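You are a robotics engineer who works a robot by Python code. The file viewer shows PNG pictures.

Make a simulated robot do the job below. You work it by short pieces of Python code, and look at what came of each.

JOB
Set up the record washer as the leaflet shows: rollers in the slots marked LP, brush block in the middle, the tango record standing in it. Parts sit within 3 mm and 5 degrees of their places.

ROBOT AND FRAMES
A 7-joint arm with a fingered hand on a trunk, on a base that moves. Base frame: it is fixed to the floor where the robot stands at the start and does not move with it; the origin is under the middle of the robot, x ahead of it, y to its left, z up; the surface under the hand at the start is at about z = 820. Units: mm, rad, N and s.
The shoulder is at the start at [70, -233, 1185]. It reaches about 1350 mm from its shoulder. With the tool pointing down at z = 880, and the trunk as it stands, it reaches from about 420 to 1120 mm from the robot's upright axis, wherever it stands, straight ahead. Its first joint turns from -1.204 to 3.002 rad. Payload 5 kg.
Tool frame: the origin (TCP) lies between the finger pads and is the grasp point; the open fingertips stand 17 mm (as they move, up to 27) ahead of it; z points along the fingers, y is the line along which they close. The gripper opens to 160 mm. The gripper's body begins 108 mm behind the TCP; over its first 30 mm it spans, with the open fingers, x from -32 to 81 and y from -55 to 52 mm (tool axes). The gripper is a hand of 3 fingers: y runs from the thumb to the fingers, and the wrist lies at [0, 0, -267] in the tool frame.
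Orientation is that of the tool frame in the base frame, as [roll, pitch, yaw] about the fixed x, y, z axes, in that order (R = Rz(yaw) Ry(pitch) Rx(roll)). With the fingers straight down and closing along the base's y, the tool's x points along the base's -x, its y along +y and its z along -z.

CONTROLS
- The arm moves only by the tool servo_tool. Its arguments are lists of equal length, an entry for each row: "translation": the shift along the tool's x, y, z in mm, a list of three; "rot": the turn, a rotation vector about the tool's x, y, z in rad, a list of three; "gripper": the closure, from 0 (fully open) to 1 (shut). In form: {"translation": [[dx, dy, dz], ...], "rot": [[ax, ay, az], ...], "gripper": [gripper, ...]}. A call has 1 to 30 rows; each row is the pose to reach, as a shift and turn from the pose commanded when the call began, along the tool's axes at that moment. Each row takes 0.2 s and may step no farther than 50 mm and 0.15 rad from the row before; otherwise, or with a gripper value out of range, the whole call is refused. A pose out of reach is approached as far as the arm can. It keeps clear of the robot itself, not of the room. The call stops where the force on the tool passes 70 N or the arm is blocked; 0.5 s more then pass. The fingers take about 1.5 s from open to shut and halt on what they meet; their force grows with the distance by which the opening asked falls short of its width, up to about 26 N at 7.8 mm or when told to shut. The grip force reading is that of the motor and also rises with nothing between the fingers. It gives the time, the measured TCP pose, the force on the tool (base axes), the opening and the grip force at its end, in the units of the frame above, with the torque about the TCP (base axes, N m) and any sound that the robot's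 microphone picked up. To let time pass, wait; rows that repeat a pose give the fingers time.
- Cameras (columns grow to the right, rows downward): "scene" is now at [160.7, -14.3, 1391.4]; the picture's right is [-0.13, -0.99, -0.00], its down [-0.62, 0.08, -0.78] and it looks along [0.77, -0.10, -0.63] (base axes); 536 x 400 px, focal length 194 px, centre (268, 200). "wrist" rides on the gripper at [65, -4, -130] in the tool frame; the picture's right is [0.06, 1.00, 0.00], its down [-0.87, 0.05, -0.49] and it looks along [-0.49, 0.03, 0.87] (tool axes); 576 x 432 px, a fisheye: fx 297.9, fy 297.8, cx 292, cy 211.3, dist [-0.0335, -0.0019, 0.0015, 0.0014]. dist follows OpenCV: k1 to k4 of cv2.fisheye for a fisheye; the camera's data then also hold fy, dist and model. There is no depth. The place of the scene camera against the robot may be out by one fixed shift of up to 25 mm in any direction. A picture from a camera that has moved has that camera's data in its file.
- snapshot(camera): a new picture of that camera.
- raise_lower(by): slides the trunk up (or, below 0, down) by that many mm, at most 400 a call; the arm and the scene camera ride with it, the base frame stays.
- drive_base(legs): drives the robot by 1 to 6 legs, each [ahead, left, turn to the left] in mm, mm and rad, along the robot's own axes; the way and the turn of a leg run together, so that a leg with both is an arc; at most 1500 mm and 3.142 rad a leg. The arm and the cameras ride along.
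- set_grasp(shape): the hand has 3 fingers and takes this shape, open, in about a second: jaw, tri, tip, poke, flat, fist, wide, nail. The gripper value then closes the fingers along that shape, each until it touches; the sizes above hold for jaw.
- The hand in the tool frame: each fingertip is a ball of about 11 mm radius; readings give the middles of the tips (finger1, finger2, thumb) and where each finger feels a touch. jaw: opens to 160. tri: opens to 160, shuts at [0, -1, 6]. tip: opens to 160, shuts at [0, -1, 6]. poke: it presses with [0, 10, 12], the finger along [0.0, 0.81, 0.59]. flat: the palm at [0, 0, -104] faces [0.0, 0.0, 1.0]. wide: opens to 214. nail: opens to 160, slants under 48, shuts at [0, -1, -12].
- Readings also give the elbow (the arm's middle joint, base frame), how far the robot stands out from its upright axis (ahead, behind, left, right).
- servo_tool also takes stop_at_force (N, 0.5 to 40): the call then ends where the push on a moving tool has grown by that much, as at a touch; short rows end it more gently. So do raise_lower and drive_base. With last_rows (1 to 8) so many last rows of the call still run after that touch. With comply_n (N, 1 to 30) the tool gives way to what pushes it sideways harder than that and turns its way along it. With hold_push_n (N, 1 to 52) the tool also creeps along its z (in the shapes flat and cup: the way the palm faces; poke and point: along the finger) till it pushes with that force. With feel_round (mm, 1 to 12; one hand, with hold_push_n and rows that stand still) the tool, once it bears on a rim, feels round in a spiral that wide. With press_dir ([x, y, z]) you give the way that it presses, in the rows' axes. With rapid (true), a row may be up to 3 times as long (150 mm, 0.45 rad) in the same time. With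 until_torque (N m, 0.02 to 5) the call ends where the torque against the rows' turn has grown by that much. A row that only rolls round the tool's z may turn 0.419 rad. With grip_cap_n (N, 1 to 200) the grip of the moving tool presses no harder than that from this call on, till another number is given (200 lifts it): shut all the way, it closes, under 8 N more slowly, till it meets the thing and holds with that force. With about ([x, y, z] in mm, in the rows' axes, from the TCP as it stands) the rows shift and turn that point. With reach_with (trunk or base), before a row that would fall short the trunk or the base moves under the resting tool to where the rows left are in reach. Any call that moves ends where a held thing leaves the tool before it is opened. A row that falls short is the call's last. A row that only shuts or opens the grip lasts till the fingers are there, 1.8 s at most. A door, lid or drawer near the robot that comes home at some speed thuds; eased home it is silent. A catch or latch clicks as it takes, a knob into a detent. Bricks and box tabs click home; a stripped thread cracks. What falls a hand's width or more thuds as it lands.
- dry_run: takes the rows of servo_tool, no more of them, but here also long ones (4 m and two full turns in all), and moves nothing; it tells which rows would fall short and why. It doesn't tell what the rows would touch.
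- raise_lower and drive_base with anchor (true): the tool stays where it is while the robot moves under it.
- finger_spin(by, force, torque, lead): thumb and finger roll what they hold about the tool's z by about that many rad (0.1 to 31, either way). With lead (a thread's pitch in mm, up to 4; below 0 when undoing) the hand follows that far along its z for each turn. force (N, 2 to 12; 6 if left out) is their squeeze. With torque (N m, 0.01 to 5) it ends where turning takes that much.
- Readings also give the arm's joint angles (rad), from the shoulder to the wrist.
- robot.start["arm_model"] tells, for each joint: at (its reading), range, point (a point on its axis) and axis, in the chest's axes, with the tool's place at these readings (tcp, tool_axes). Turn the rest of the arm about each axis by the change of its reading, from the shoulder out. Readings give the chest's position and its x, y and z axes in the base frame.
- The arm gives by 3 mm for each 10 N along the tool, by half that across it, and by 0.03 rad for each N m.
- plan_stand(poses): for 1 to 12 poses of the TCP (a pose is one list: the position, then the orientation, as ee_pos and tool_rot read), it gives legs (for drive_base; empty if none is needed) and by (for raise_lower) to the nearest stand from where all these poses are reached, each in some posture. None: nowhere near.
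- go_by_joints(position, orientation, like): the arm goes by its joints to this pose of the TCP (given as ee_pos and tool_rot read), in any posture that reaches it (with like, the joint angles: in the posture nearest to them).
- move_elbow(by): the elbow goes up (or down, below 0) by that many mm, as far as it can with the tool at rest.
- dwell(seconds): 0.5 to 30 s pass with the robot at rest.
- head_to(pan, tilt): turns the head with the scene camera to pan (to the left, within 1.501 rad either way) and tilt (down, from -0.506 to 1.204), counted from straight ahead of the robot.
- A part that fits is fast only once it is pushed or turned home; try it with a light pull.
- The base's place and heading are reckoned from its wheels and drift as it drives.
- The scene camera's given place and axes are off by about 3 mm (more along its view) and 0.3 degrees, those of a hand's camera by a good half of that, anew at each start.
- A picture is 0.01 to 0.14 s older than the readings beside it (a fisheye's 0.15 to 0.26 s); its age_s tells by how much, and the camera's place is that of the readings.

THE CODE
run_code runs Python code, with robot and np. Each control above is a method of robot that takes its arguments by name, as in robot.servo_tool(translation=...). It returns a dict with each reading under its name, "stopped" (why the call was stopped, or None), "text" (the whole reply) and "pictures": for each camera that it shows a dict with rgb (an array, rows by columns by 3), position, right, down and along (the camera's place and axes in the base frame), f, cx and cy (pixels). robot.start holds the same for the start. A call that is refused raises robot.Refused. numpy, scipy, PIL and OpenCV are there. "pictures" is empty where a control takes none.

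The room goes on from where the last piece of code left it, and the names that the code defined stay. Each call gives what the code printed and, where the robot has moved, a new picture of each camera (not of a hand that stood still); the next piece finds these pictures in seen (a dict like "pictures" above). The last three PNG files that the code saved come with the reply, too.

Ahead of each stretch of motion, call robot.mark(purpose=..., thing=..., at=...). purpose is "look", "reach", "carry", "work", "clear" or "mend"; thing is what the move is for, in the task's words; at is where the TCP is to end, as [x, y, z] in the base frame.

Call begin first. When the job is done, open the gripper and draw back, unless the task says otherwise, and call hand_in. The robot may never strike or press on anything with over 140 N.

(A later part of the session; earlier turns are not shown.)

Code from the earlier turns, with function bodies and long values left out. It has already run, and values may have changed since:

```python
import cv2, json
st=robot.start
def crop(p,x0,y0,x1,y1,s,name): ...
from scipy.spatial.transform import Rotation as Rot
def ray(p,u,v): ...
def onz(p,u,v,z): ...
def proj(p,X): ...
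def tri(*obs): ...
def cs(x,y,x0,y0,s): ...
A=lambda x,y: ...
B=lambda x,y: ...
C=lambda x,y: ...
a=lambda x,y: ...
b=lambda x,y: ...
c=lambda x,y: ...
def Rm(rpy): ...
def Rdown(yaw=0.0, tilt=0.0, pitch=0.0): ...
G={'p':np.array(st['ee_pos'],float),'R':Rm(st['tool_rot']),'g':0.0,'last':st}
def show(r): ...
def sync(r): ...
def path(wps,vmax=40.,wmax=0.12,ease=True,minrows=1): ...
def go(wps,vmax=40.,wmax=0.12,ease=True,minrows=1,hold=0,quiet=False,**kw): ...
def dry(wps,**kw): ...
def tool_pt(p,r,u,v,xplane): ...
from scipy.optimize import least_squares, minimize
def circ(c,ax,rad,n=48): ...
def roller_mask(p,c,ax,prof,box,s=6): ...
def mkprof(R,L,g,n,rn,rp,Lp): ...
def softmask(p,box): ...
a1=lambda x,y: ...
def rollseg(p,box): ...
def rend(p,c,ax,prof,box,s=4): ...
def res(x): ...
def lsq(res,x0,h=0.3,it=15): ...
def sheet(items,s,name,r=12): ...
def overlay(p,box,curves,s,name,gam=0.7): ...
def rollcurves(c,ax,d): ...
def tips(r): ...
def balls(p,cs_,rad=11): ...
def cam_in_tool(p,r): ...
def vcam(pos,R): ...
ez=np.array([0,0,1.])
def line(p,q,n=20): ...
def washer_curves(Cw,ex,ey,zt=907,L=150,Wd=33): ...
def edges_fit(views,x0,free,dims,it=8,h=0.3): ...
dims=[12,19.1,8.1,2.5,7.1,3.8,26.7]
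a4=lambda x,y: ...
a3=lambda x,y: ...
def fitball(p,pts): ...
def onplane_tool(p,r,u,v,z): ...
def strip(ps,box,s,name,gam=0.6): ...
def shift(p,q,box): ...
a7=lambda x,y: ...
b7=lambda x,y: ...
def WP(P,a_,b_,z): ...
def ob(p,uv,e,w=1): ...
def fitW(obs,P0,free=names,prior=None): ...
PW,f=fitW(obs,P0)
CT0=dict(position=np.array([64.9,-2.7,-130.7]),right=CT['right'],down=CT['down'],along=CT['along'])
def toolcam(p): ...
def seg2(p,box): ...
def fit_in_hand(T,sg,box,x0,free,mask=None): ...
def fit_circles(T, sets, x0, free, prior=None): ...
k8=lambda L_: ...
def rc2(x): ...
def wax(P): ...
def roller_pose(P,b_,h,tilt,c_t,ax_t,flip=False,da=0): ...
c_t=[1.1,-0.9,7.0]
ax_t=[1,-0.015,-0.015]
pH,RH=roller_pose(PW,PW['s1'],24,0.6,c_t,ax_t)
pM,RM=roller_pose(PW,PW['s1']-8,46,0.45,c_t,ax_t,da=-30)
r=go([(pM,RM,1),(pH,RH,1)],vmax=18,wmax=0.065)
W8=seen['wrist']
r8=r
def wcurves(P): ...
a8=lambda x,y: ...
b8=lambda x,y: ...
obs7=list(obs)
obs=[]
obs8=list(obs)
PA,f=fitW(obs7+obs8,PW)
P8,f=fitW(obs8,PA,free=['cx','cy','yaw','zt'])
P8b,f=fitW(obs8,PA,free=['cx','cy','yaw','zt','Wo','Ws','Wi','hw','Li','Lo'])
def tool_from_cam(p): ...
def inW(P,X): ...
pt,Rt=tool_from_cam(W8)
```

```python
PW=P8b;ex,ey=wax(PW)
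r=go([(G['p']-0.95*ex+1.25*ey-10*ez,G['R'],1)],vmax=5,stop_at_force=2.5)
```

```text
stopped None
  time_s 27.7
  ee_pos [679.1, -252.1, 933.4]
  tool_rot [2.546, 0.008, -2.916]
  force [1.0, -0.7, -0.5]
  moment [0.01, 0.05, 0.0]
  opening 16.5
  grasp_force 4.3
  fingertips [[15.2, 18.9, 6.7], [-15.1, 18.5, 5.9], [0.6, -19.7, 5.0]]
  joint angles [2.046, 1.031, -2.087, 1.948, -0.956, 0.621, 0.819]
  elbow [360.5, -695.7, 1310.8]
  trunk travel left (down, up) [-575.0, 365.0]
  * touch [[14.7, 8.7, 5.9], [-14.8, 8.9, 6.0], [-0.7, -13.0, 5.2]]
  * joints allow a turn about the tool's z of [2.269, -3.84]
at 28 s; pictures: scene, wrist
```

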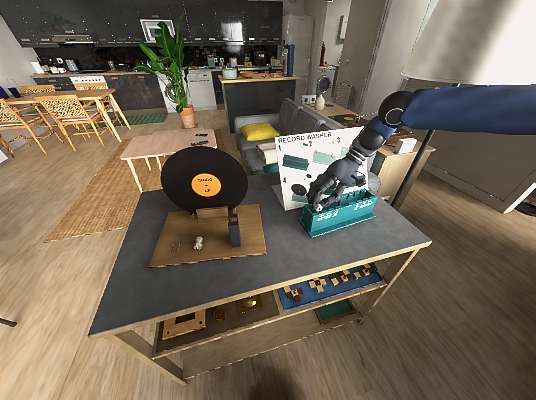

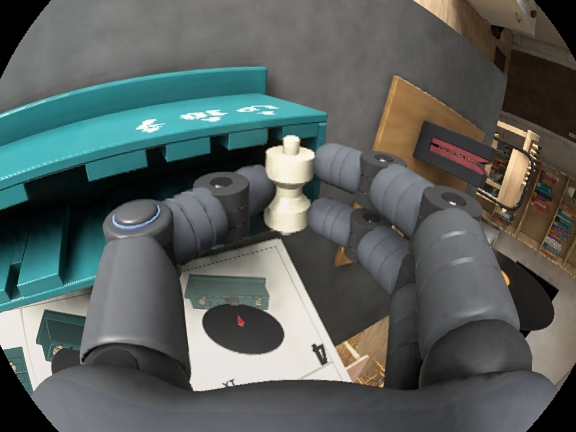

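```python
W9=seen['wrist'];r9=r
from scipy.ndimage import map_coordinates, gaussian_filter
def edge_refine(p,P,segs_,free=('cx','cy','yaw','zt'),search=4,iters=3,mask=None,prior=None,verbose=True):
    """segs_: list of (e0,e1) washer-frame expressions of straight edges"""
    im=np.asarray(p['rgb']).astype(float);g=gaussian_filter(np.sqrt(im[...,1]+2),0.6)
    P=dict(P)
    for it in range(iters):
        meas=[]
        for e0,e1,sign in segs_:
            A_,B_=np.array(eval(e0,{},P),float),np.array(eval(e1,{},P),float)
            L_=np.linalg.norm(B_-A_);n=max(3,int(L_/1.5))
            for t in np.linspace(min(1.5/L_,0.3),1-min(1.5/L_,0.3),n):
                q=proj(p,[WP(P,*(A_+(B_-A_)*t)),WP(P,*(A_+(B_-A_)*(t+0.01)))]);tv=q[1]-q[0];tv/=np.linalg.norm(tv);nv=np.array([tv[1],-tv[0]])
                if not(6<q[0,0]<570 and 6<q[0,1]<426) or (mask is not None and mask[int(q[0,1]),int(q[0,0])]): continue
                s_=np.arange(-search,search+.01,0.25);pr=map_coordinates(g,[q[0,1]+nv[1]*s_,q[0,0]+nv[0]*s_],order=3,prefilter=False)
                d=np.gradient(pr)*4;d=np.abs(d) if sign==0 else d*sign;i=np.argmax(d)
                if 0<i<len(s_)-1 and d[i]>0.25: meas.append((e0,e1,t,q[0]+nv*s_[i],nv))
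        def rs(x):
            Q=dict(P);Q.update(zip(free,x));o=[]
            cache={}
            X=[]
            for e0,e1,t,q,nv in meas:
                if (e0,e1) not in cache: cache[e0,e1]=(np.array(eval(e0,{},Q),float),np.array(eval(e1,{},Q),float))
                A_,B_=cache[e0,e1];X.append(WP(Q,*(A_+(B_-A_)*t)))
            pq=proj(p,X);o=[(pq[i]-m[3])@m[4] for i,m in enumerate(meas)]
            if prior: o+=[(Q[k]-m)/s for k,(m,s) in prior.items()]
            return np.array(o)
        s=least_squares(rs,[P[k] for k in free],loss='soft_l1',f_scale=0.5);P.update(zip(free,s.x));search=max(2,search*0.7)
    if verbose: print(len(meas),'edge pts, mean err',np.abs(s.fun).mean().round(2),{k:round(float(P[k]),2) for k in free})
    return P
def wall_segs(sa):
    o=[];w='-' if sa<0 else ''
    bs=['-Li','-s1-hw','-s1+hw','-s2-hw','-s2+hw','-s3-hw','-s3+hw','-mid','mid','s3-hw','s3+hw','s2-hw','s2+hw','s1-hw','s1+hw','Li']
    for i in range(0,16,2):
        o.append((f'{w}Wi,{bs[i]},zt',f'{w}Wi,{bs[i+1]},zt',0))
    for b_ in bs[1:-1]: o.append((f'{w}Wi,{b_},zt',f'{w}Ws,{b_},zt',0))
    return o
def handmask(p,dil=5):
    im=np.asarray(p['rgb']).astype(float)
    teal=(im[...,1]>im[...,0]*1.25+2)
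    dark=im.max(2)<22
    m=~(teal|dark);m=cv2.morphologyEx(m.astype(np.uint8),cv2.MORPH_OPEN,np.ones((5,5),np.uint8))
    return cv2.dilate(m,np.ones((dil*2+1,)*2,np.uint8))>0
for p in (W8,W9):
    P9=edge_refine(p,PW,wall_segs(-1)+wall_segs(1),mask=handmask(p,3))
    pt,Rt=tool_from_cam(p);print('roller in washer',inW(P9,pt+Rt@c_t),'slot',round(P9['s1'],2))
overlay(W9,(170,90,340,190),wcurves(P9),6,'a.png',0.55)
```

```text
136 edge pts, mean err 0.39 {'cx': 701.67, 'cy': -355.43, 'yaw': 14.04, 'zt': 913.32}
roller in washer [  1.38 108.01  23.08] slot 109.15
127 edge pts, mean err 0.38 {'cx': 702.7, 'cy': -355.59, 'yaw': 14.17, 'zt': 913.59}
roller in washer [  0.69 109.7   13.05] slot 109.15
at 28 s; pictures: a.png
```

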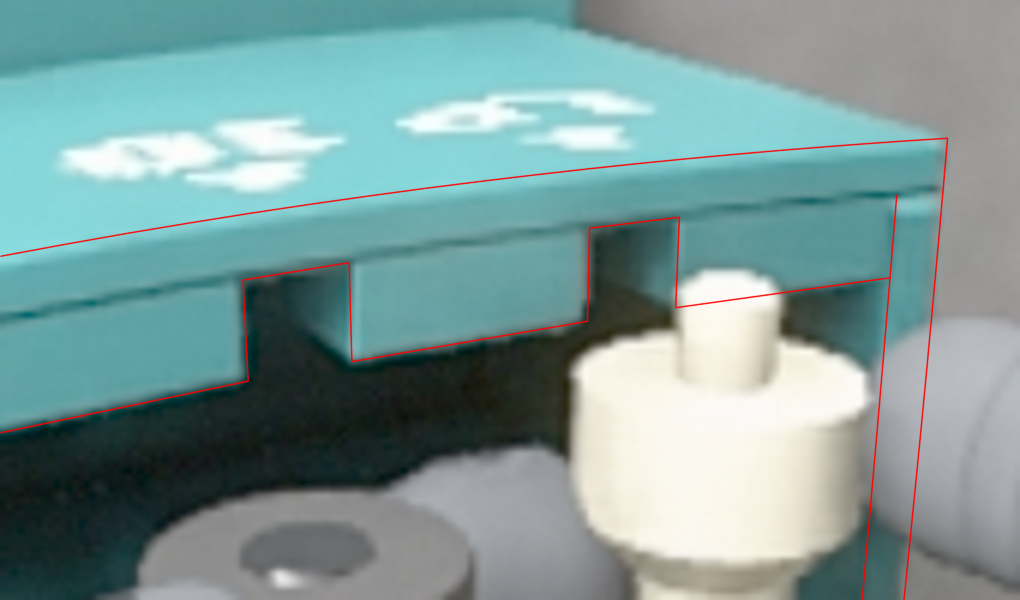

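```python
p0=G['p'].copy()
r=go([(p0-0.7*ex-0.35*ey-2*ez,G['R'],1),(p0-0.8*ex-0.35*ey-14.5*ez,G['R'],1)],vmax=2.5,ease=False,stop_at_force=2.0)
W10=robot.snapshot(camera='wrist')['pictures']['wrist']
P9=edge_refine(W10,PW,wall_segs(-1)+wall_segs(1),mask=handmask(W10,3))
pt,Rt=tool_from_cam(W10);print('roller in washer',inW(P9,pt+Rt@c_t),'slot',round(P9['s1'],2))
overlay(W10,(200,100,370,260),wcurves(P9),6,'a.png',0.6)
```

```text
(synced)
  stopped stopped in row 6: the force on the tool changed by as much as was asked; the commanded pose now lies on the row's line, as far along as the tool got
  time_s 29.6
  ee_pos [677.7, -253.0, 921.1]
  tool_rot [2.546, 0.008, -2.916]
  force [0.8, -0.4, -0.2]
  moment [0.02, -0.02, 0.0]
  opening 16.5
  grasp_force 4.5
  fingertips [[15.3, 17.6, 6.0], [-15.1, 18.5, 5.9], [0.6, -19.7, 5.0]]
  joint angles [2.04, 1.03, -2.103, 1.948, -0.941, 0.613, 0.813]
  elbow [360.0, -699.5, 1309.7]
  trunk travel left (down, up) [-573.0, 367.0]
  * touch [[14.9, 8.8, 6.2], [-15.3, 9.4, 6.1], [1.2, -12.7, 4.4]]
  * joints allow a turn about the tool's z of [2.269, -3.84]
  * stopped in row 6 the force on the tool changed by as much as was asked; the commanded pose now lies on the row's line, as far along as the tool got
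110 edge pts, mean err 0.4 {'cx': 702.49, 'cy': -355.75, 'yaw': 14.2, 'zt': 914.47}
roller in washer [  0.75 109.09   1.34] slot 109.15
at 30 s; pictures: scene, wrist, a.png
```

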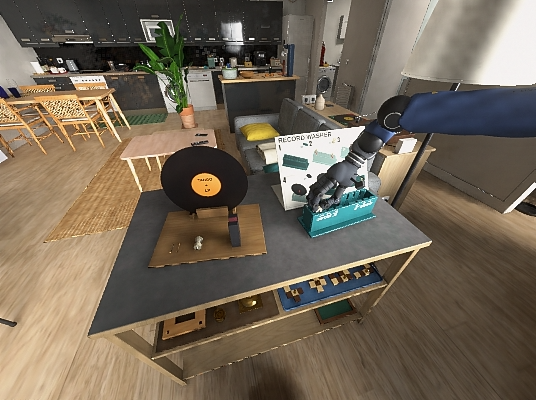

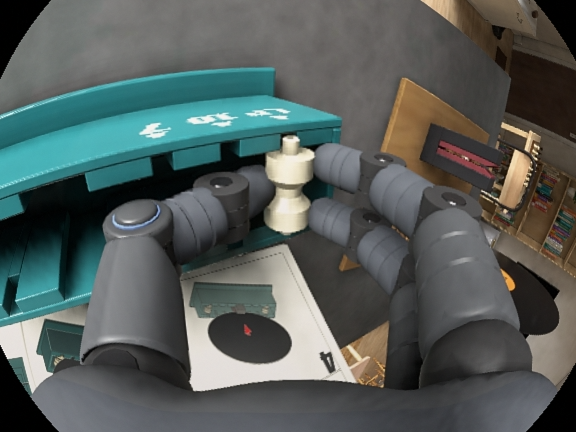

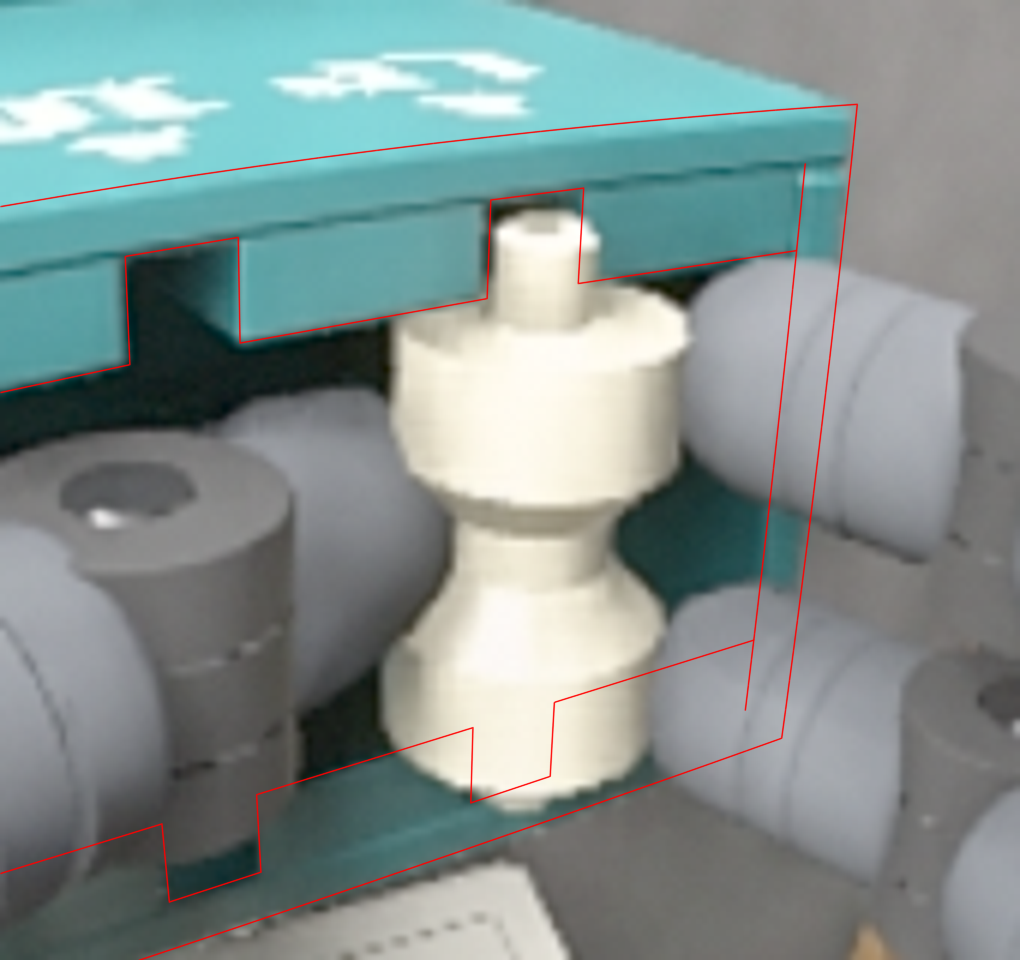

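```python
p0=G['p'].copy()
r=go([(p0-0.7*ex-3*ez,G['R'],1)],vmax=1.5,ease=False,stop_at_force=3.0)
W10=robot.snapshot(camera='wrist')['pictures']['wrist']
P9=edge_refine(W10,PW,wall_segs(-1)+wall_segs(1),mask=handmask(W10,3))
pt,Rt=tool_from_cam(W10);print('roller in washer',inW(P9,pt+Rt@c_t),'slot',round(P9['s1'],2))
overlay(W10,(200,100,370,260),[],6,'a.png',0.6)
```

```text
(synced)
  stopped stopped in row 3: the force on the tool changed by as much as was asked; the commanded pose now lies on the row's line, as far along as the tool got
  time_s 30.9
  ee_pos [676.1, -253.6, 919.4]
  tool_rot [2.545, 0.009, -2.915]
  force [0.1, -0.8, 1.9]
  moment [0.02, -0.02, 0.04]
  opening 16.5
  grasp_force 3.5
  fingertips [[15.3, 17.6, 6.0], [-15.1, 18.5, 5.9], [0.6, -19.7, 5.0]]
  joint angles [2.037, 1.031, -2.103, 1.948, -0.939, 0.611, 0.812]
  elbow [360.3, -703.0, 1307.0]
  trunk travel left (down, up) [-573.0, 367.0]
  * touch [[16.1, 10.0, 7.9], [-17.4, 12.3, 12.3], [0.7, -12.4, 4.5]]
  * joints allow a turn about the tool's z of [2.269, -3.84]
  * stopped in row 3 the force on the tool changed by as much as was asked; the commanded pose now lies on the row's line, as far along as the tool got
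110 edge pts, mean err 0.37 {'cx': 701.66, 'cy': -355.68, 'yaw': 14.22, 'zt': 913.64}
roller in washer [  0.25 108.67  -0.54] slot 109.15
at 31 s; pictures: scene, wrist, a.png
```

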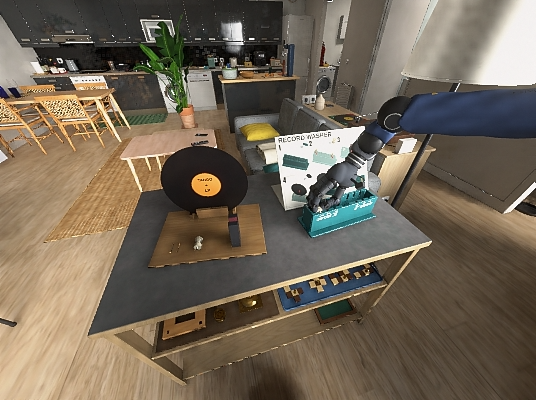

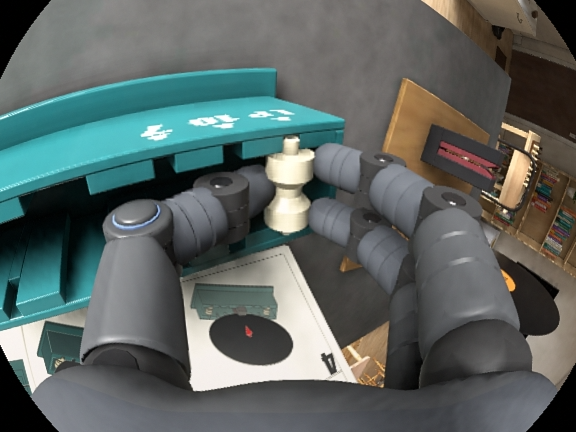

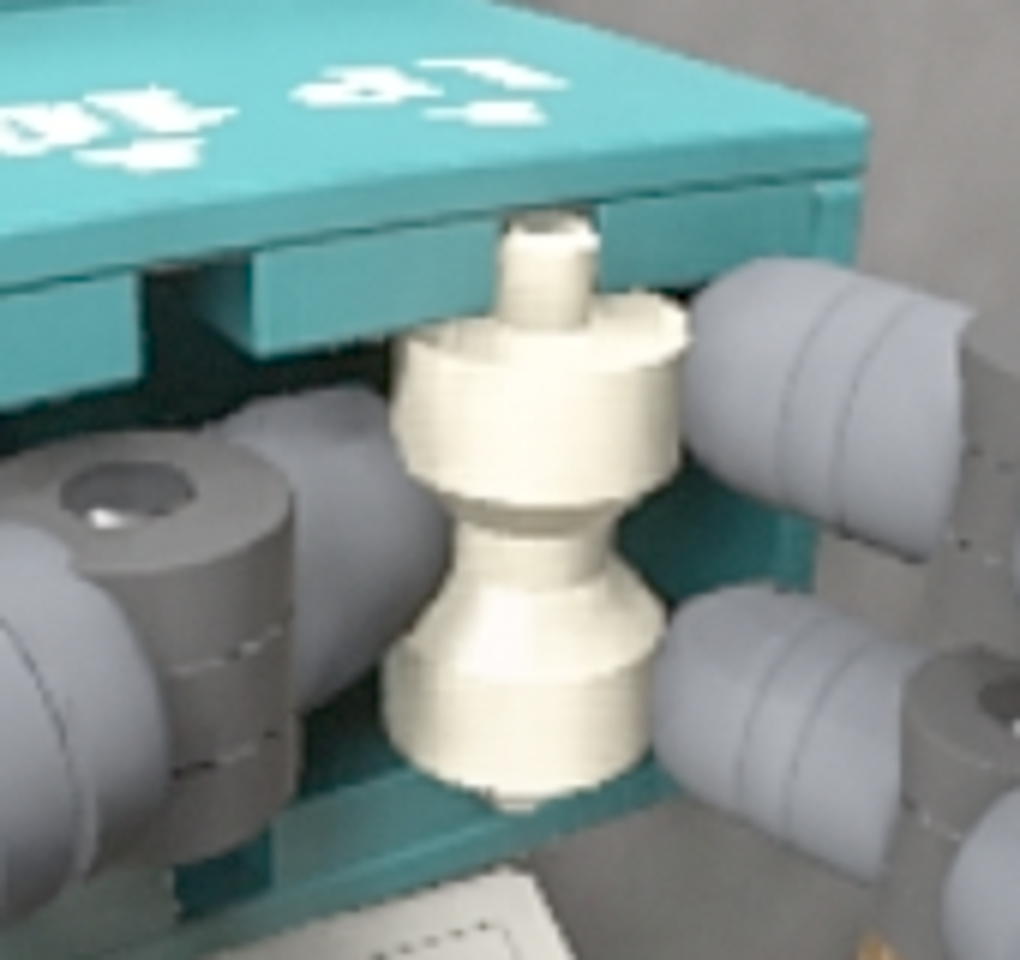

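```python
robot.mark(purpose='clear',thing='first roller: let it sink into the LP slots',at=[676,-254,919])
gs=[0.88,0.85,0.82,0.79,0.78]
r=robot.servo_tool(translation=[[0,0,0]]*5,rot=[[0,0,0]]*5,gripper=gs);G['g']=gs[-1];show(r)
W11=robot.snapshot(camera='wrist')['pictures']['wrist']
P9=edge_refine(W11,PW,wall_segs(-1)+wall_segs(1),mask=handmask(W11,3))
ex,ey=wax(P9)
overlay(W11,(200,100,370,260),rollcurves(WP(P9,0,P9['s1'],P9['zt']-P9['dep']+4),ex,[11.95,18.9,8,0,0,4,26.5]),6,'a.png',0.6)
```

```text
stopped None
  time_s 32.8
  ee_pos [676.2, -253.4, 918.9]
  tool_rot [2.546, 0.006, -2.916]
  force [-0.4, -0.3, -0.8]
  moment [0.02, -0.03, 0.03]
  opening 35.0
  grasp_force 0.1
  fingertips [[14.3, 28.0, 6.0], [-15.1, 28.0, 5.5], [0.1, -29.9, 5.4]]
  joint angles [2.037, 1.031, -2.103, 1.948, -0.939, 0.611, 0.812]
  elbow [359.8, -700.7, 1308.3]
  trunk travel left (down, up) [-573.0, 367.0]
  * mean force [-0.14, -0.09, 0.29]
  * joints allow a turn about the tool's z of [2.269, -3.84]
157 edge pts, mean err 0.47 {'cx': 701.69, 'cy': -355.76, 'yaw': 14.05, 'zt': 913.2}
at 33 s; pictures: scene, wrist, a.png
```

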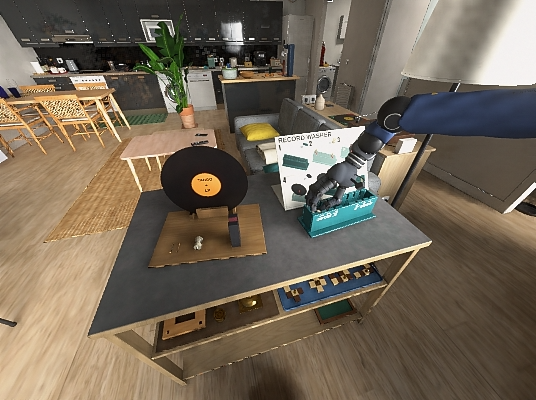

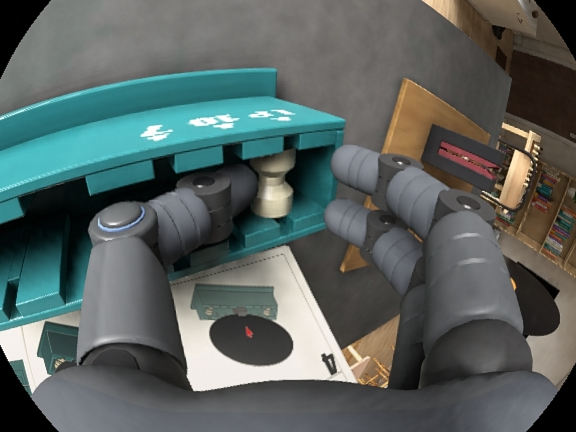

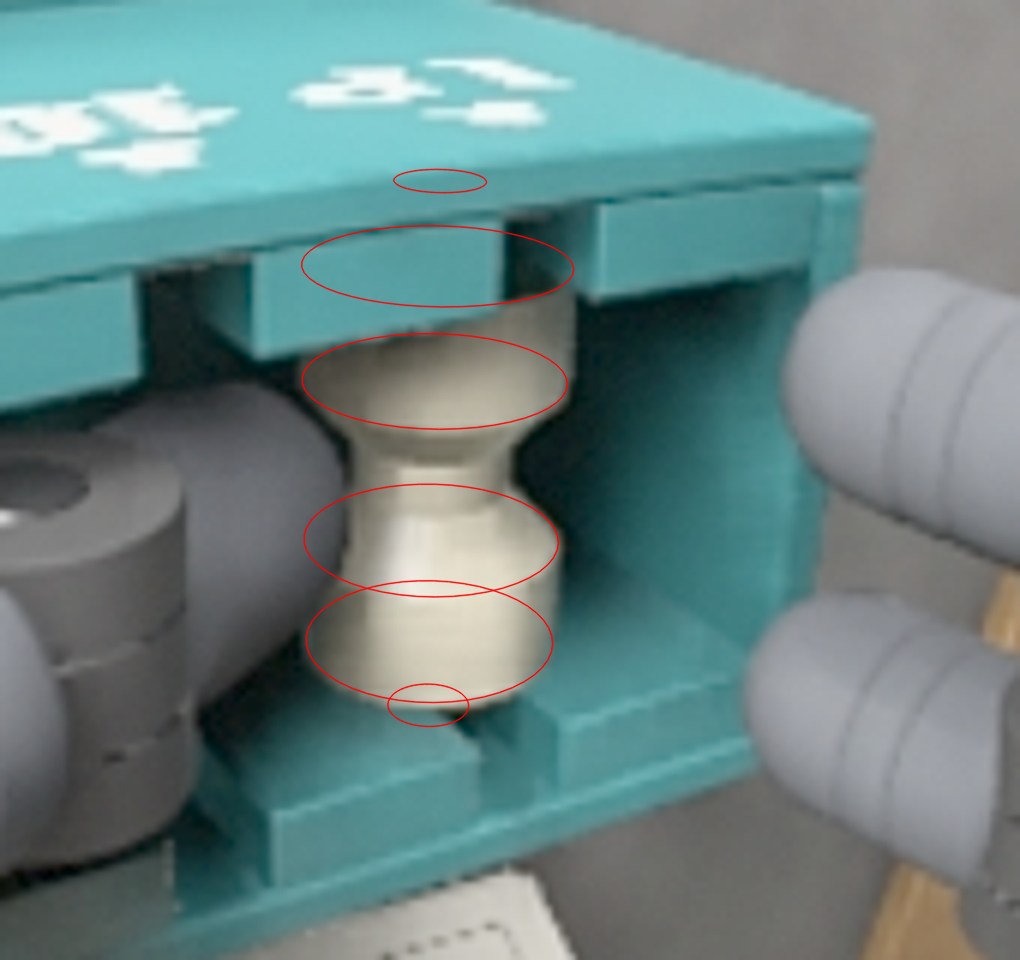

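```python
PW=dict(P9);ex,ey=wax(PW)
p0=G['p'].copy();R0=G['R']
wps=[(p0+38*ez-4*ey,R0,0.78),([655,-160,1005],Rdown(np.radians(52),0.3),0.78),([636,50,1008],Rdown(np.radians(130),0.05),0.79),([633,165,935],Rdown(np.radians(176)),0.8),([633,172,888],Rdown(np.pi),0.8)]
rows,end,Y=path(wps,vmax=42,wmax=0.14,ease=False);print(len(Y))
print(robot.dry_run(**{k:v[:30] for k,v in rows.items()})['text'])
# my own arm model
AM=st['arm_model']
def fk(q,chest):
    R=np.eye(3);t=np.zeros(3);pts=[]
    for i in range(7):
        p_=np.array(AM['point'][i]);ax=np.array(AM['axis'][i]);pts.append(R@p_+t+chest)
        Ri=Rot.from_rotvec(ax/np.linalg.norm(ax)*(q[i]-AM['at'][i])).as_matrix()
        t=R@(p_-Ri@p_)+t;R=R@Ri
    return R@np.array(AM['tcp'])+t+chest,R@np.array(AM['tool_axes']).T,pts
ch=np.array(r['chest position']);print(fk(r['joint angles'],ch)[:2],G['R'])
def ik(p,R,q0,chest):
    lo,hi=np.array(AM['range']).T
    def f(q):
        pp,RR,_=fk(q,chest);return np.r_[(pp-p),300*Rot.from_matrix(RR.T@R).as_rotvec(),0.3*(q-q0)]
    s=least_squares(f,np.clip(q0,lo+1e-3,hi-1e-3),bounds=(lo,hi));return s.x,np.linalg.norm(s.fun[:6])
q=np.array(r['joint angles'])
p2,R2=roller_pose(PW,-PW['s1'],0,0.6,c_t,ax_t,flip=True)
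for w in wps+[([633,172,846],Rdown(np.pi)),([630,0,1000],Rdown(np.pi+0.1)),([690,-300,990],Rdown(np.pi+0.24,0.3)),(p2,R2)]:
    q,e=ik(np.array(w[0],float),w[1],q,ch);print(q.round(2),round(e,1),fk(q,ch)[2][3].round())
```

```text
30
every row is in reach
fingertips at the last pose, as now bent (base frame): [[649.0, 146.0, 884.0], [619.0, 146.0, 884.0], [634.0, 204.0, 885.0]]
(array([ 675.34, -252.47,  927.6 ]), array([[-0.97, -0.19, -0.11],
       [-0.22,  0.81,  0.54],
       [-0.02,  0.55, -0.83]])) [[-0.97 -0.19 -0.12]
 [-0.22  0.8   0.55]
 [-0.01  0.56 -0.83]]
[ 2.07  1.03 -2.09  1.93 -0.97  0.66  0.81] 0.0 [ 355. -703. 1320.]
[ 2.22  0.65 -2.14  1.94 -1.14  0.7   0.37] 0.0 [ 453. -552. 1450.]
[ 2.3   0.2  -2.1   1.95 -1.    0.58 -0.56] 0.0 [ 497. -315. 1542.]
[ 2.25 -0.02 -2.15  1.86 -0.82  0.5  -1.2 ] 0.0 [ 519. -195. 1521.]
[ 2.19 -0.05 -2.18  1.86 -0.79  0.44 -1.26] 0.0 [ 535. -177. 1494.]
[ 2.14 -0.07 -2.21  1.85 -0.77  0.38 -1.25] 0.0 [ 551. -167. 1468.]
[ 2.41  0.24 -2.26  2.06 -0.81  0.53 -1.5 ] 0.0 [ 454. -340. 1582.]
[ 2.48  0.43 -2.57  2.07 -1.06  0.36 -2.09] 0.0 [ 412. -453. 1575.]
[ 2.27  0.56 -2.57  1.98 -1.34 -0.01 -2.2 ] 0.0 [ 462. -518. 1475.]
at 33 s; pictures: scene, wrist
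```

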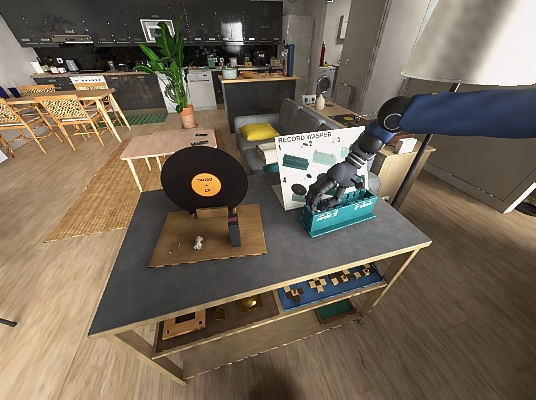

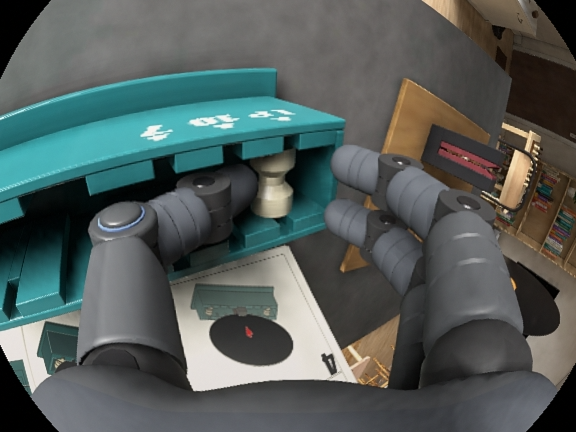

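```python
from scipy.interpolate import PchipInterpolator
def timed(wps,ts):
    """waypoints at given row numbers"""
    P=[G['p']]+[np.array(w[0],float) for w in wps];Rs=[G['R']]+[w[1] for w in wps];gs=[G['g']]+[w[2] for w in wps]
    rv=[Rot.from_matrix(G['R'].T@R).as_rotvec() for R in Rs]
    D=np.c_[np.array(P),np.array(rv),gs];D=np.vstack([D[0],D,D[-1]])
    f=PchipInterpolator([-1,0]+list(ts)+[ts[-1]+1],D);Y=f(np.arange(0,ts[-1]+1))
    dp=np.linalg.norm(np.diff(Y[:,:3],axis=0),axis=1);dr=np.array([(Rot.from_rotvec(Y[i,3:6]).inv()*Rot.from_rotvec(Y[i+1,3:6])).magnitude() for i in range(len(Y)-1)])
    print('max step',dp.max().round(1),dr.max().round(3),np.linalg.norm(np.diff(Y[:,3:6],axis=0),axis=1).max().round(3))
    Y=Y[1:]
    return dict(translation=[(G['R'].T@(y[:3]-G['p'])).tolist() for y in Y],rot=[y[3:6].tolist() for y in Y],gripper=[float(np.clip(y[6],0,1)) for y in Y]),(P[-1],Rs[-1],gs[-1]),Y
def run(rows,end,quiet=False,**kw):
    r=robot.servo_tool(**rows,**kw);G['g']=end[2];G['last']=r
    if r['stopped'] or kw.get('hold_push_n') or kw.get('comply_n') or np.linalg.norm(np.array(r['ee_pos'])-end[0])>6: sync(r);print('  (synced)')
    else: G['p'],G['R']=end[0].copy(),end[1].copy()
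    if not quiet: show(r)
    return r
wps=[(p0+42*ez-4*ey,R0,0.78),([657,-170,1002],Rdown(np.radians(48),0.33),0.78),([636,45,1008],Rdown(np.radians(126),0.06),0.79),([633,160,940],Rdown(np.radians(172)),0.8),([633,172,888],Rdown(np.radians(180)),0.8)]
rows,end,Y=timed(wps,[3,9,19.5,26.5,30])
robot.mark(purpose='reach',thing='second roller',at=[633,172,846])
r=run(rows,end)
```

```text
max step 22.2 0.145 0.145
  stopped None
  time_s 39.3
  ee_pos [633.6, 174.2, 888.0]
  tool_rot [-3.14, 0.0, -0.002]
  force [-0.2, 0.1, -0.3]
  moment [-0.04, -0.04, 0.01]
  opening 33.9
  grasp_force 0.1
  fingertips [[14.6, 27.3, 6.0], [-15.6, 27.4, 6.3], [0.2, -28.5, 4.8]]
  joint angles [2.187, -0.037, -2.157, 1.864, -0.826, 0.428, -1.26]
  elbow [541.3, -181.6, 1491.2]
  trunk travel left (down, up) [-573.0, 367.0]
  * joints allow a turn about the tool's z of [4.363, -1.92]
at 39 s; pictures: scene, wrist
```

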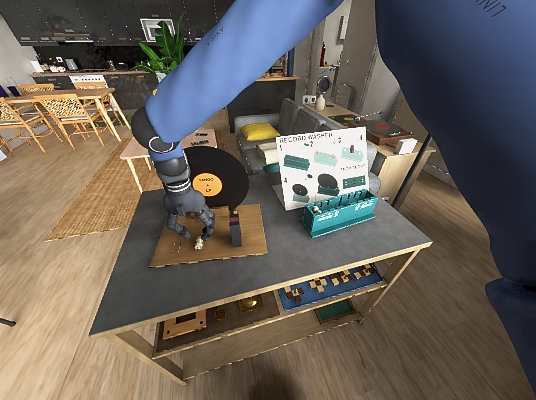

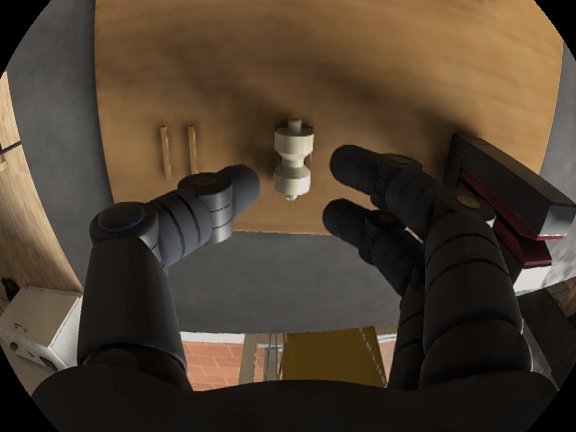

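```python
W12=seen['wrist'];r12=r
pt,Rt=tool_from_cam(W12);print(pt)
for z in (838.9,):
    x12,e=edges_fit([(W12,(268,112,320,206),None)],[632,173,z,0,12],[0,1,3,4],dims);print(x12,e)
    print('in tool',Rt.T@(x12[:3]-pt))
overlay(W12,(250,105,340,215),rollcurves(x12[:3],[1,x12[3]/30,0],np.array(dims)*x12[4]/12),8,'a.png',0.6)
```

```text
[633.21 175.78 888.89]
[632.58 173.9  838.9    0.42  11.51] 137.95390953542173
in tool [-0.4   1.97 49.99]
at 39 s; pictures: a.png
```

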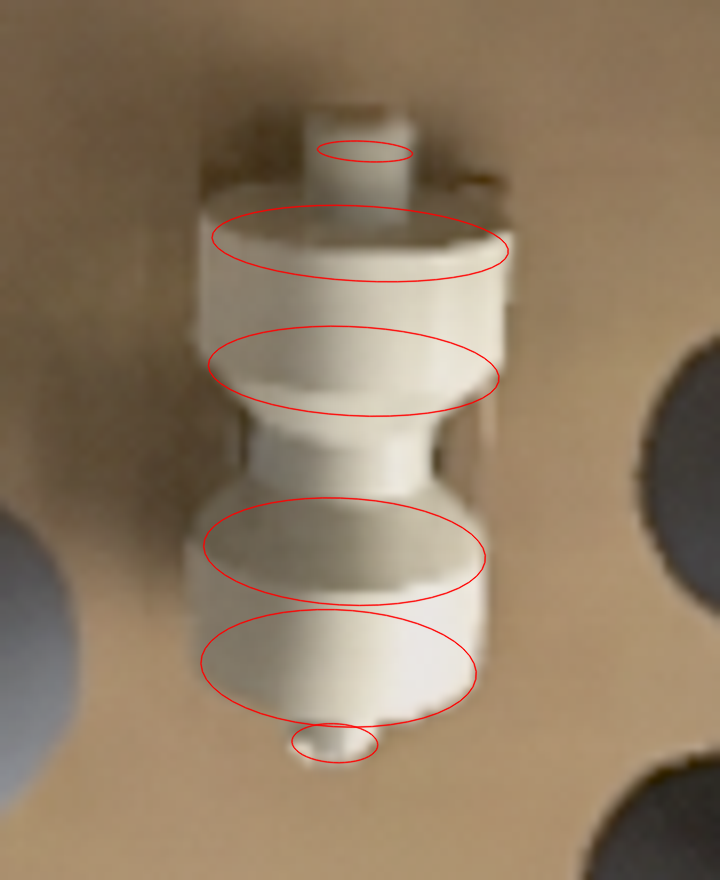

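```python
k=lambda L_:[np.array(cs(x_,y_,250,105,8)) for x_,y_ in L_]
sets={'L':k([(202,215),(250,240),(350,251),(450,247),(512,230)]),'g':k([(201,330),(260,380),(340,392),(504,345)]),'-g':k([(188,545),(290,585),(360,590),(440,582),(487,550)]),'-L':k([(187,650),(220,695),(280,720),(340,727),(420,716),(475,680)])}
T12=toolcam(W12)
xa,f=fit_circles(T12,sets,[1,1,49,0,0,12,19.1,8.1,4,26.7],[0,1,2,3]);print(xa.round(3).tolist(),np.abs(f).mean())
xb,f=fit_circles(T12,sets,[1,1,49,0,0,12,19.1,8.1,4,26.7],[0,1,3,5]);print(xb.round(3).tolist(),np.abs(f).mean())
overlay(T12,(250,105,340,215),rc2(xb),8,'a.png',0.6)
```

```text
[1.732, 1.389, 48.164, -0.013, 0.0, 12.0, 19.1, 8.1, 4.0, 26.7] 0.2668125281491199
[1.515, 1.416, 49.0, -0.014, 0.0, 12.199, 19.1, 8.1, 4.0, 26.7] 0.2640683553507506
at 39 s; pictures: a.png
```

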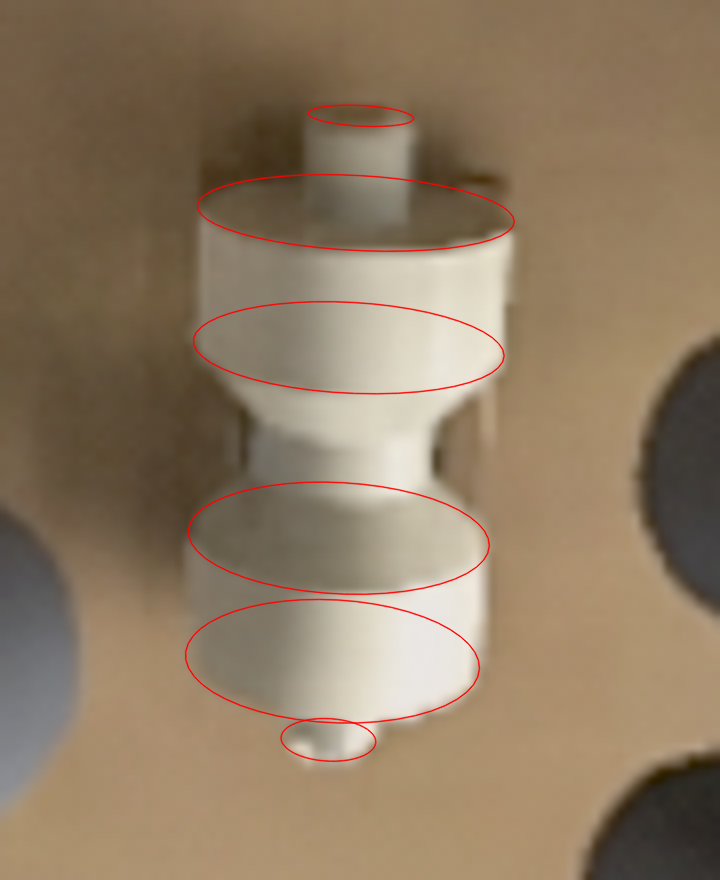

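```python
p0=G['p'].copy();R0=G['R']
T=lambda x,y,z:p0+R0@np.array([x,y,z],float)
r=go([(T(0.5,2.3,20),R0,0.81),(T(0.5,2.3,34),R0,0.82)],vmax=14,quiet=True)
r=go([(T(0.5,2.3,47),R0,0.82)],vmax=2.5,ease=False,stop_at_force=3.0)
```

```text
(synced)
  stopped stopped in row 6: the force on the tool changed by as much as was asked; the commanded pose now lies on the row's line, as far along as the tool got
  time_s 42.2
  ee_pos [636.0, 170.6, 846.6]
  tool_rot [-3.139, 0.003, -0.004]
  force [-0.3, 0.4, 0.9]
  moment [-0.01, 0.0, 0.0]
  opening 29.8
  grasp_force 0.1
  fingertips [[14.8, 24.9, 5.8], [-14.8, 24.5, 5.7], [0.0, -27.1, 5.1]]
  joint angles [2.136, -0.054, -2.194, 1.857, -0.801, 0.375, -1.26]
  elbow [553.9, -172.1, 1463.5]
  trunk travel left (down, up) [-574.0, 366.0]
  * joints allow a turn about the tool's z of [4.363, -1.92]
  * stopped in row 6 the force on the tool changed by as much as was asked; the commanded pose now lies on the row's line, as far along as the tool got
at 42 s; pictures: scene, wrist
```

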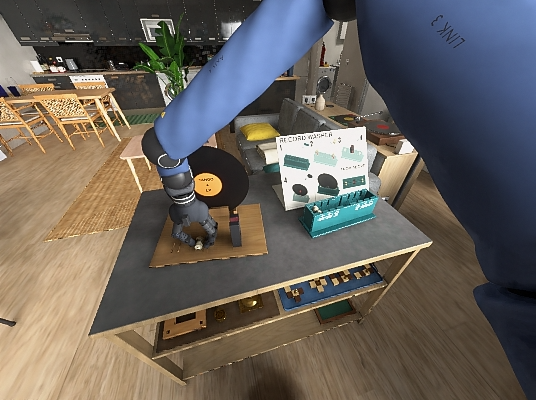

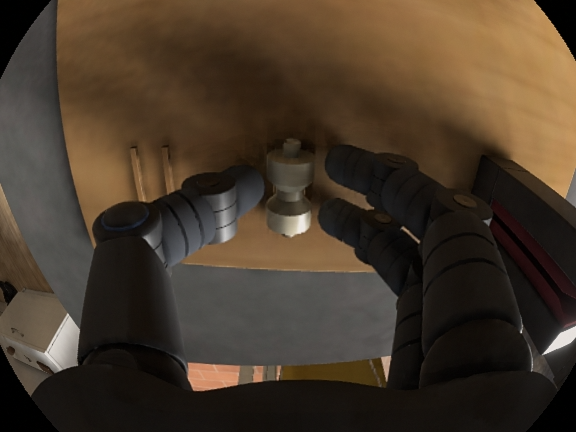

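```python
p0=G['p'].copy();R0=G['R']
r=go([(T(-0.8,0,0.6),R0,0.87)],vmax=2,ease=False,quiet=True)
r=robot.servo_tool(translation=[[0,0,0]],rot=[[0,0,0]],gripper=[1.0],grip_cap_n=4);G['g']=1.0;show(r)
robot.mark(purpose='carry',thing='second roller to the right LP slot',at=[728,-459,920])
r=go([(G['p']+[0,0,14],G['R'],1)],vmax=7)
W13=robot.snapshot(camera='wrist')['pictures']['wrist']
overlay(toolcam(W13),(245,125,335,245),rc2(np.r_[c_t,ax_t[1:],11.95,18.9,8,4,26.5]),8,'a.png',0.5)
```

```text
(synced)
  stopped None
  time_s 43.9
  ee_pos [634.2, 171.0, 847.3]
  tool_rot [-3.137, 0.003, -0.004]
  force [0.0, 0.5, 0.3]
  moment [0.0, 0.04, 0.03]
  opening 23.5
  grasp_force 3.4
  fingertips [[15.9, 20.2, 4.4], [-15.7, 20.1, 5.0], [0.6, -22.3, 3.9]]
  joint angles [2.136, -0.052, -2.194, 1.861, -0.801, 0.374, -1.258]
  elbow [552.5, -171.9, 1467.7]
  trunk travel left (down, up) [-574.0, 366.0]
  * mean force [-0.06, 0.9, 0.12]
  * touch [None, [-14.9, 10.1, 6.4], [4.5, -14.4, 6.3]]
  * joints allow a turn about the tool's z of [4.363, -1.92]
  stopped None
  time_s 45.0
  ee_pos [634.6, 171.0, 860.2]
  tool_rot [-3.139, 0.003, -0.004]
  force [-0.3, 0.1, 1.0]
  moment [0.03, 0.03, -0.01]
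  opening 20.8
  grasp_force 2.9
  fingertips [[14.3, 20.7, 6.4], [-15.5, 20.5, 6.0], [-0.4, -21.0, 4.4]]
  joint angles [2.152, -0.045, -2.182, 1.864, -0.81, 0.391, -1.258]
  elbow [548.1, -178.6, 1471.5]
  trunk travel left (down, up) [-574.0, 366.0]
  * touch [[14.8, 11.4, 6.3], [-14.2, 11.4, 7.0], [0.4, -13.0, 5.3]]
  * joints allow a turn about the tool's z of [4.363, -1.92]
at 45 s; pictures: scene, wrist, a.png
```

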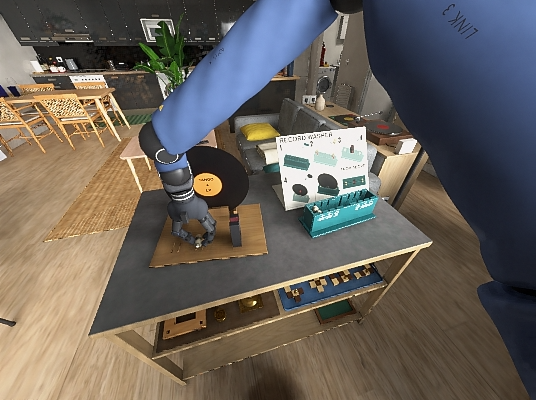

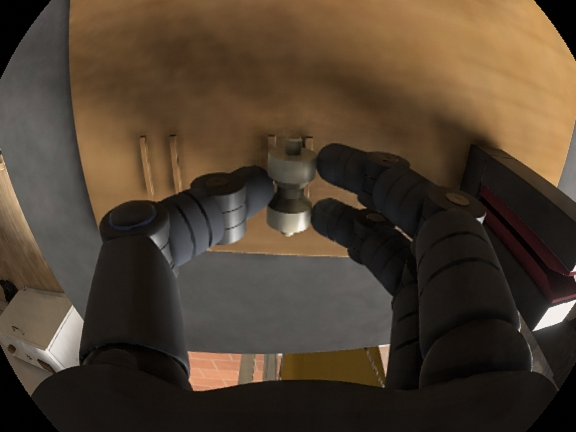

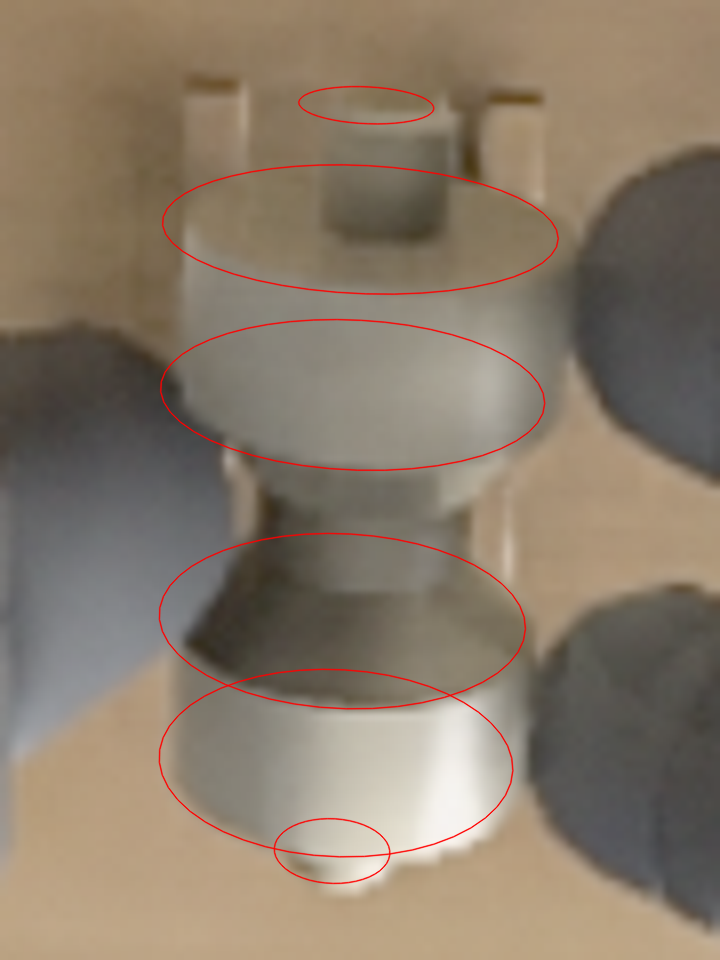

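```python
r=robot.servo_tool(translation=[[0,0,0]]*2,rot=[[0,0,0]]*2,gripper=[1.0]*2,grip_cap_n=4.3);show(r)
W13=robot.snapshot(camera='wrist')['pictures']['wrist']
overlay(toolcam(W13),(245,125,335,245),rc2(np.r_[c_t,ax_t[1:],11.95,18.9,8,4,26.5]),8,'a.png',0.5)
```

```text
stopped None
  time_s 45.5
  ee_pos [634.6, 170.9, 860.2]
  tool_rot [-3.137, 0.005, -0.004]
  force [-0.8, 0.0, 0.9]
  moment [-0.01, 0.01, 0.0]
  opening 20.8
  grasp_force 3.4
  fingertips [[14.5, 19.9, 5.5], [-15.5, 20.5, 6.0], [-0.4, -21.0, 4.4]]
  joint angles [2.152, -0.045, -2.182, 1.864, -0.808, 0.391, -1.258]
  elbow [548.1, -178.6, 1471.5]
  trunk travel left (down, up) [-574.0, 366.0]
  * mean force [-0.09, -0.1, 0.15]
  * touch [[15.2, 10.6, 6.7], [-14.9, 10.6, 7.0], [-0.3, -12.9, 6.1]]
  * joints allow a turn about the tool's z of [4.363, -1.92]
at 46 s; pictures: scene, wrist, a.png
```

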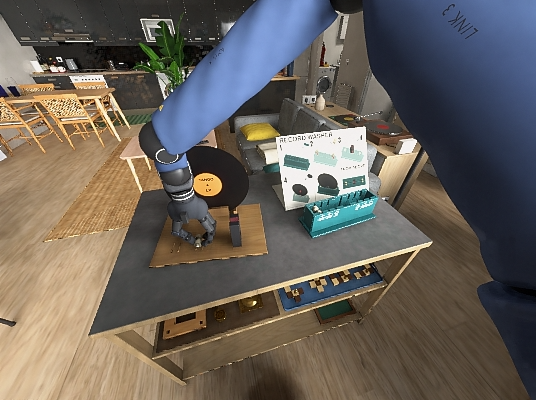

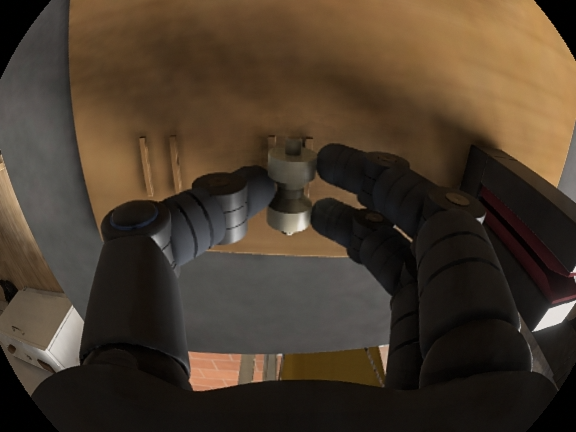

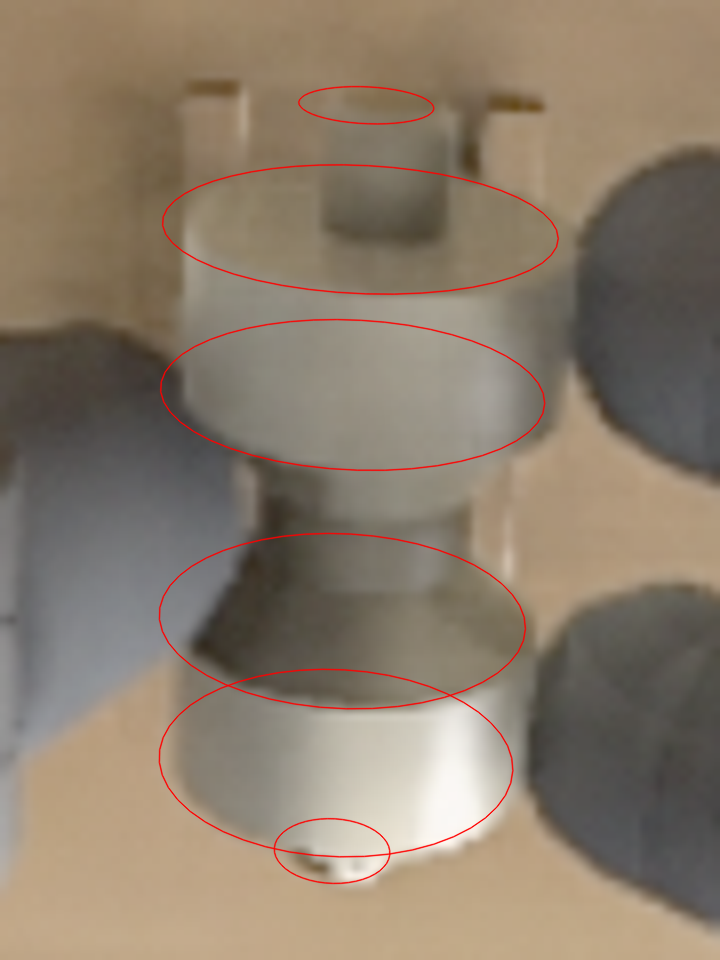

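```python
r=go([(G['p']+[0,0,16],G['R'],1)],vmax=5,grip_cap_n=5.2)
W14=robot.snapshot(camera='wrist')['pictures']['wrist']
print(shift(W13,W14,(272,196,308,228)),shift(W13,W14,(272,155,310,190)))
overlay(toolcam(W14),(245,125,335,245),rc2(np.r_[c_t,ax_t[1:],11.95,18.9,8,4,26.5]),8,'a.png',0.5)
```

```text
stopped None
  time_s 46.6
  ee_pos [634.8, 168.9, 876.9]
  tool_rot [-3.137, 0.003, -0.004]
  force [0.1, 0.1, -1.0]
  moment [0.0, 0.0, 0.01]
  opening 20.1
  grasp_force 5.3
  fingertips [[14.5, 19.9, 5.5], [-15.5, 20.5, 6.0], [0.1, -19.4, 4.8]]
  joint angles [2.171, -0.037, -2.169, 1.866, -0.817, 0.41, -1.262]
  elbow [543.9, -181.6, 1481.5]
  trunk travel left (down, up) [-574.0, 366.0]
  * touch [[15.0, 11.6, 6.5], [-14.5, 11.8, 6.4], [-0.8, -12.4, 6.3]]
  * joints allow a turn about the tool's z of [4.363, -1.92]
(0.994, array([-0.07,  0.26])) (0.926, array([0.34, 0.74]))
at 47 s; pictures: scene, wrist, a.png
```

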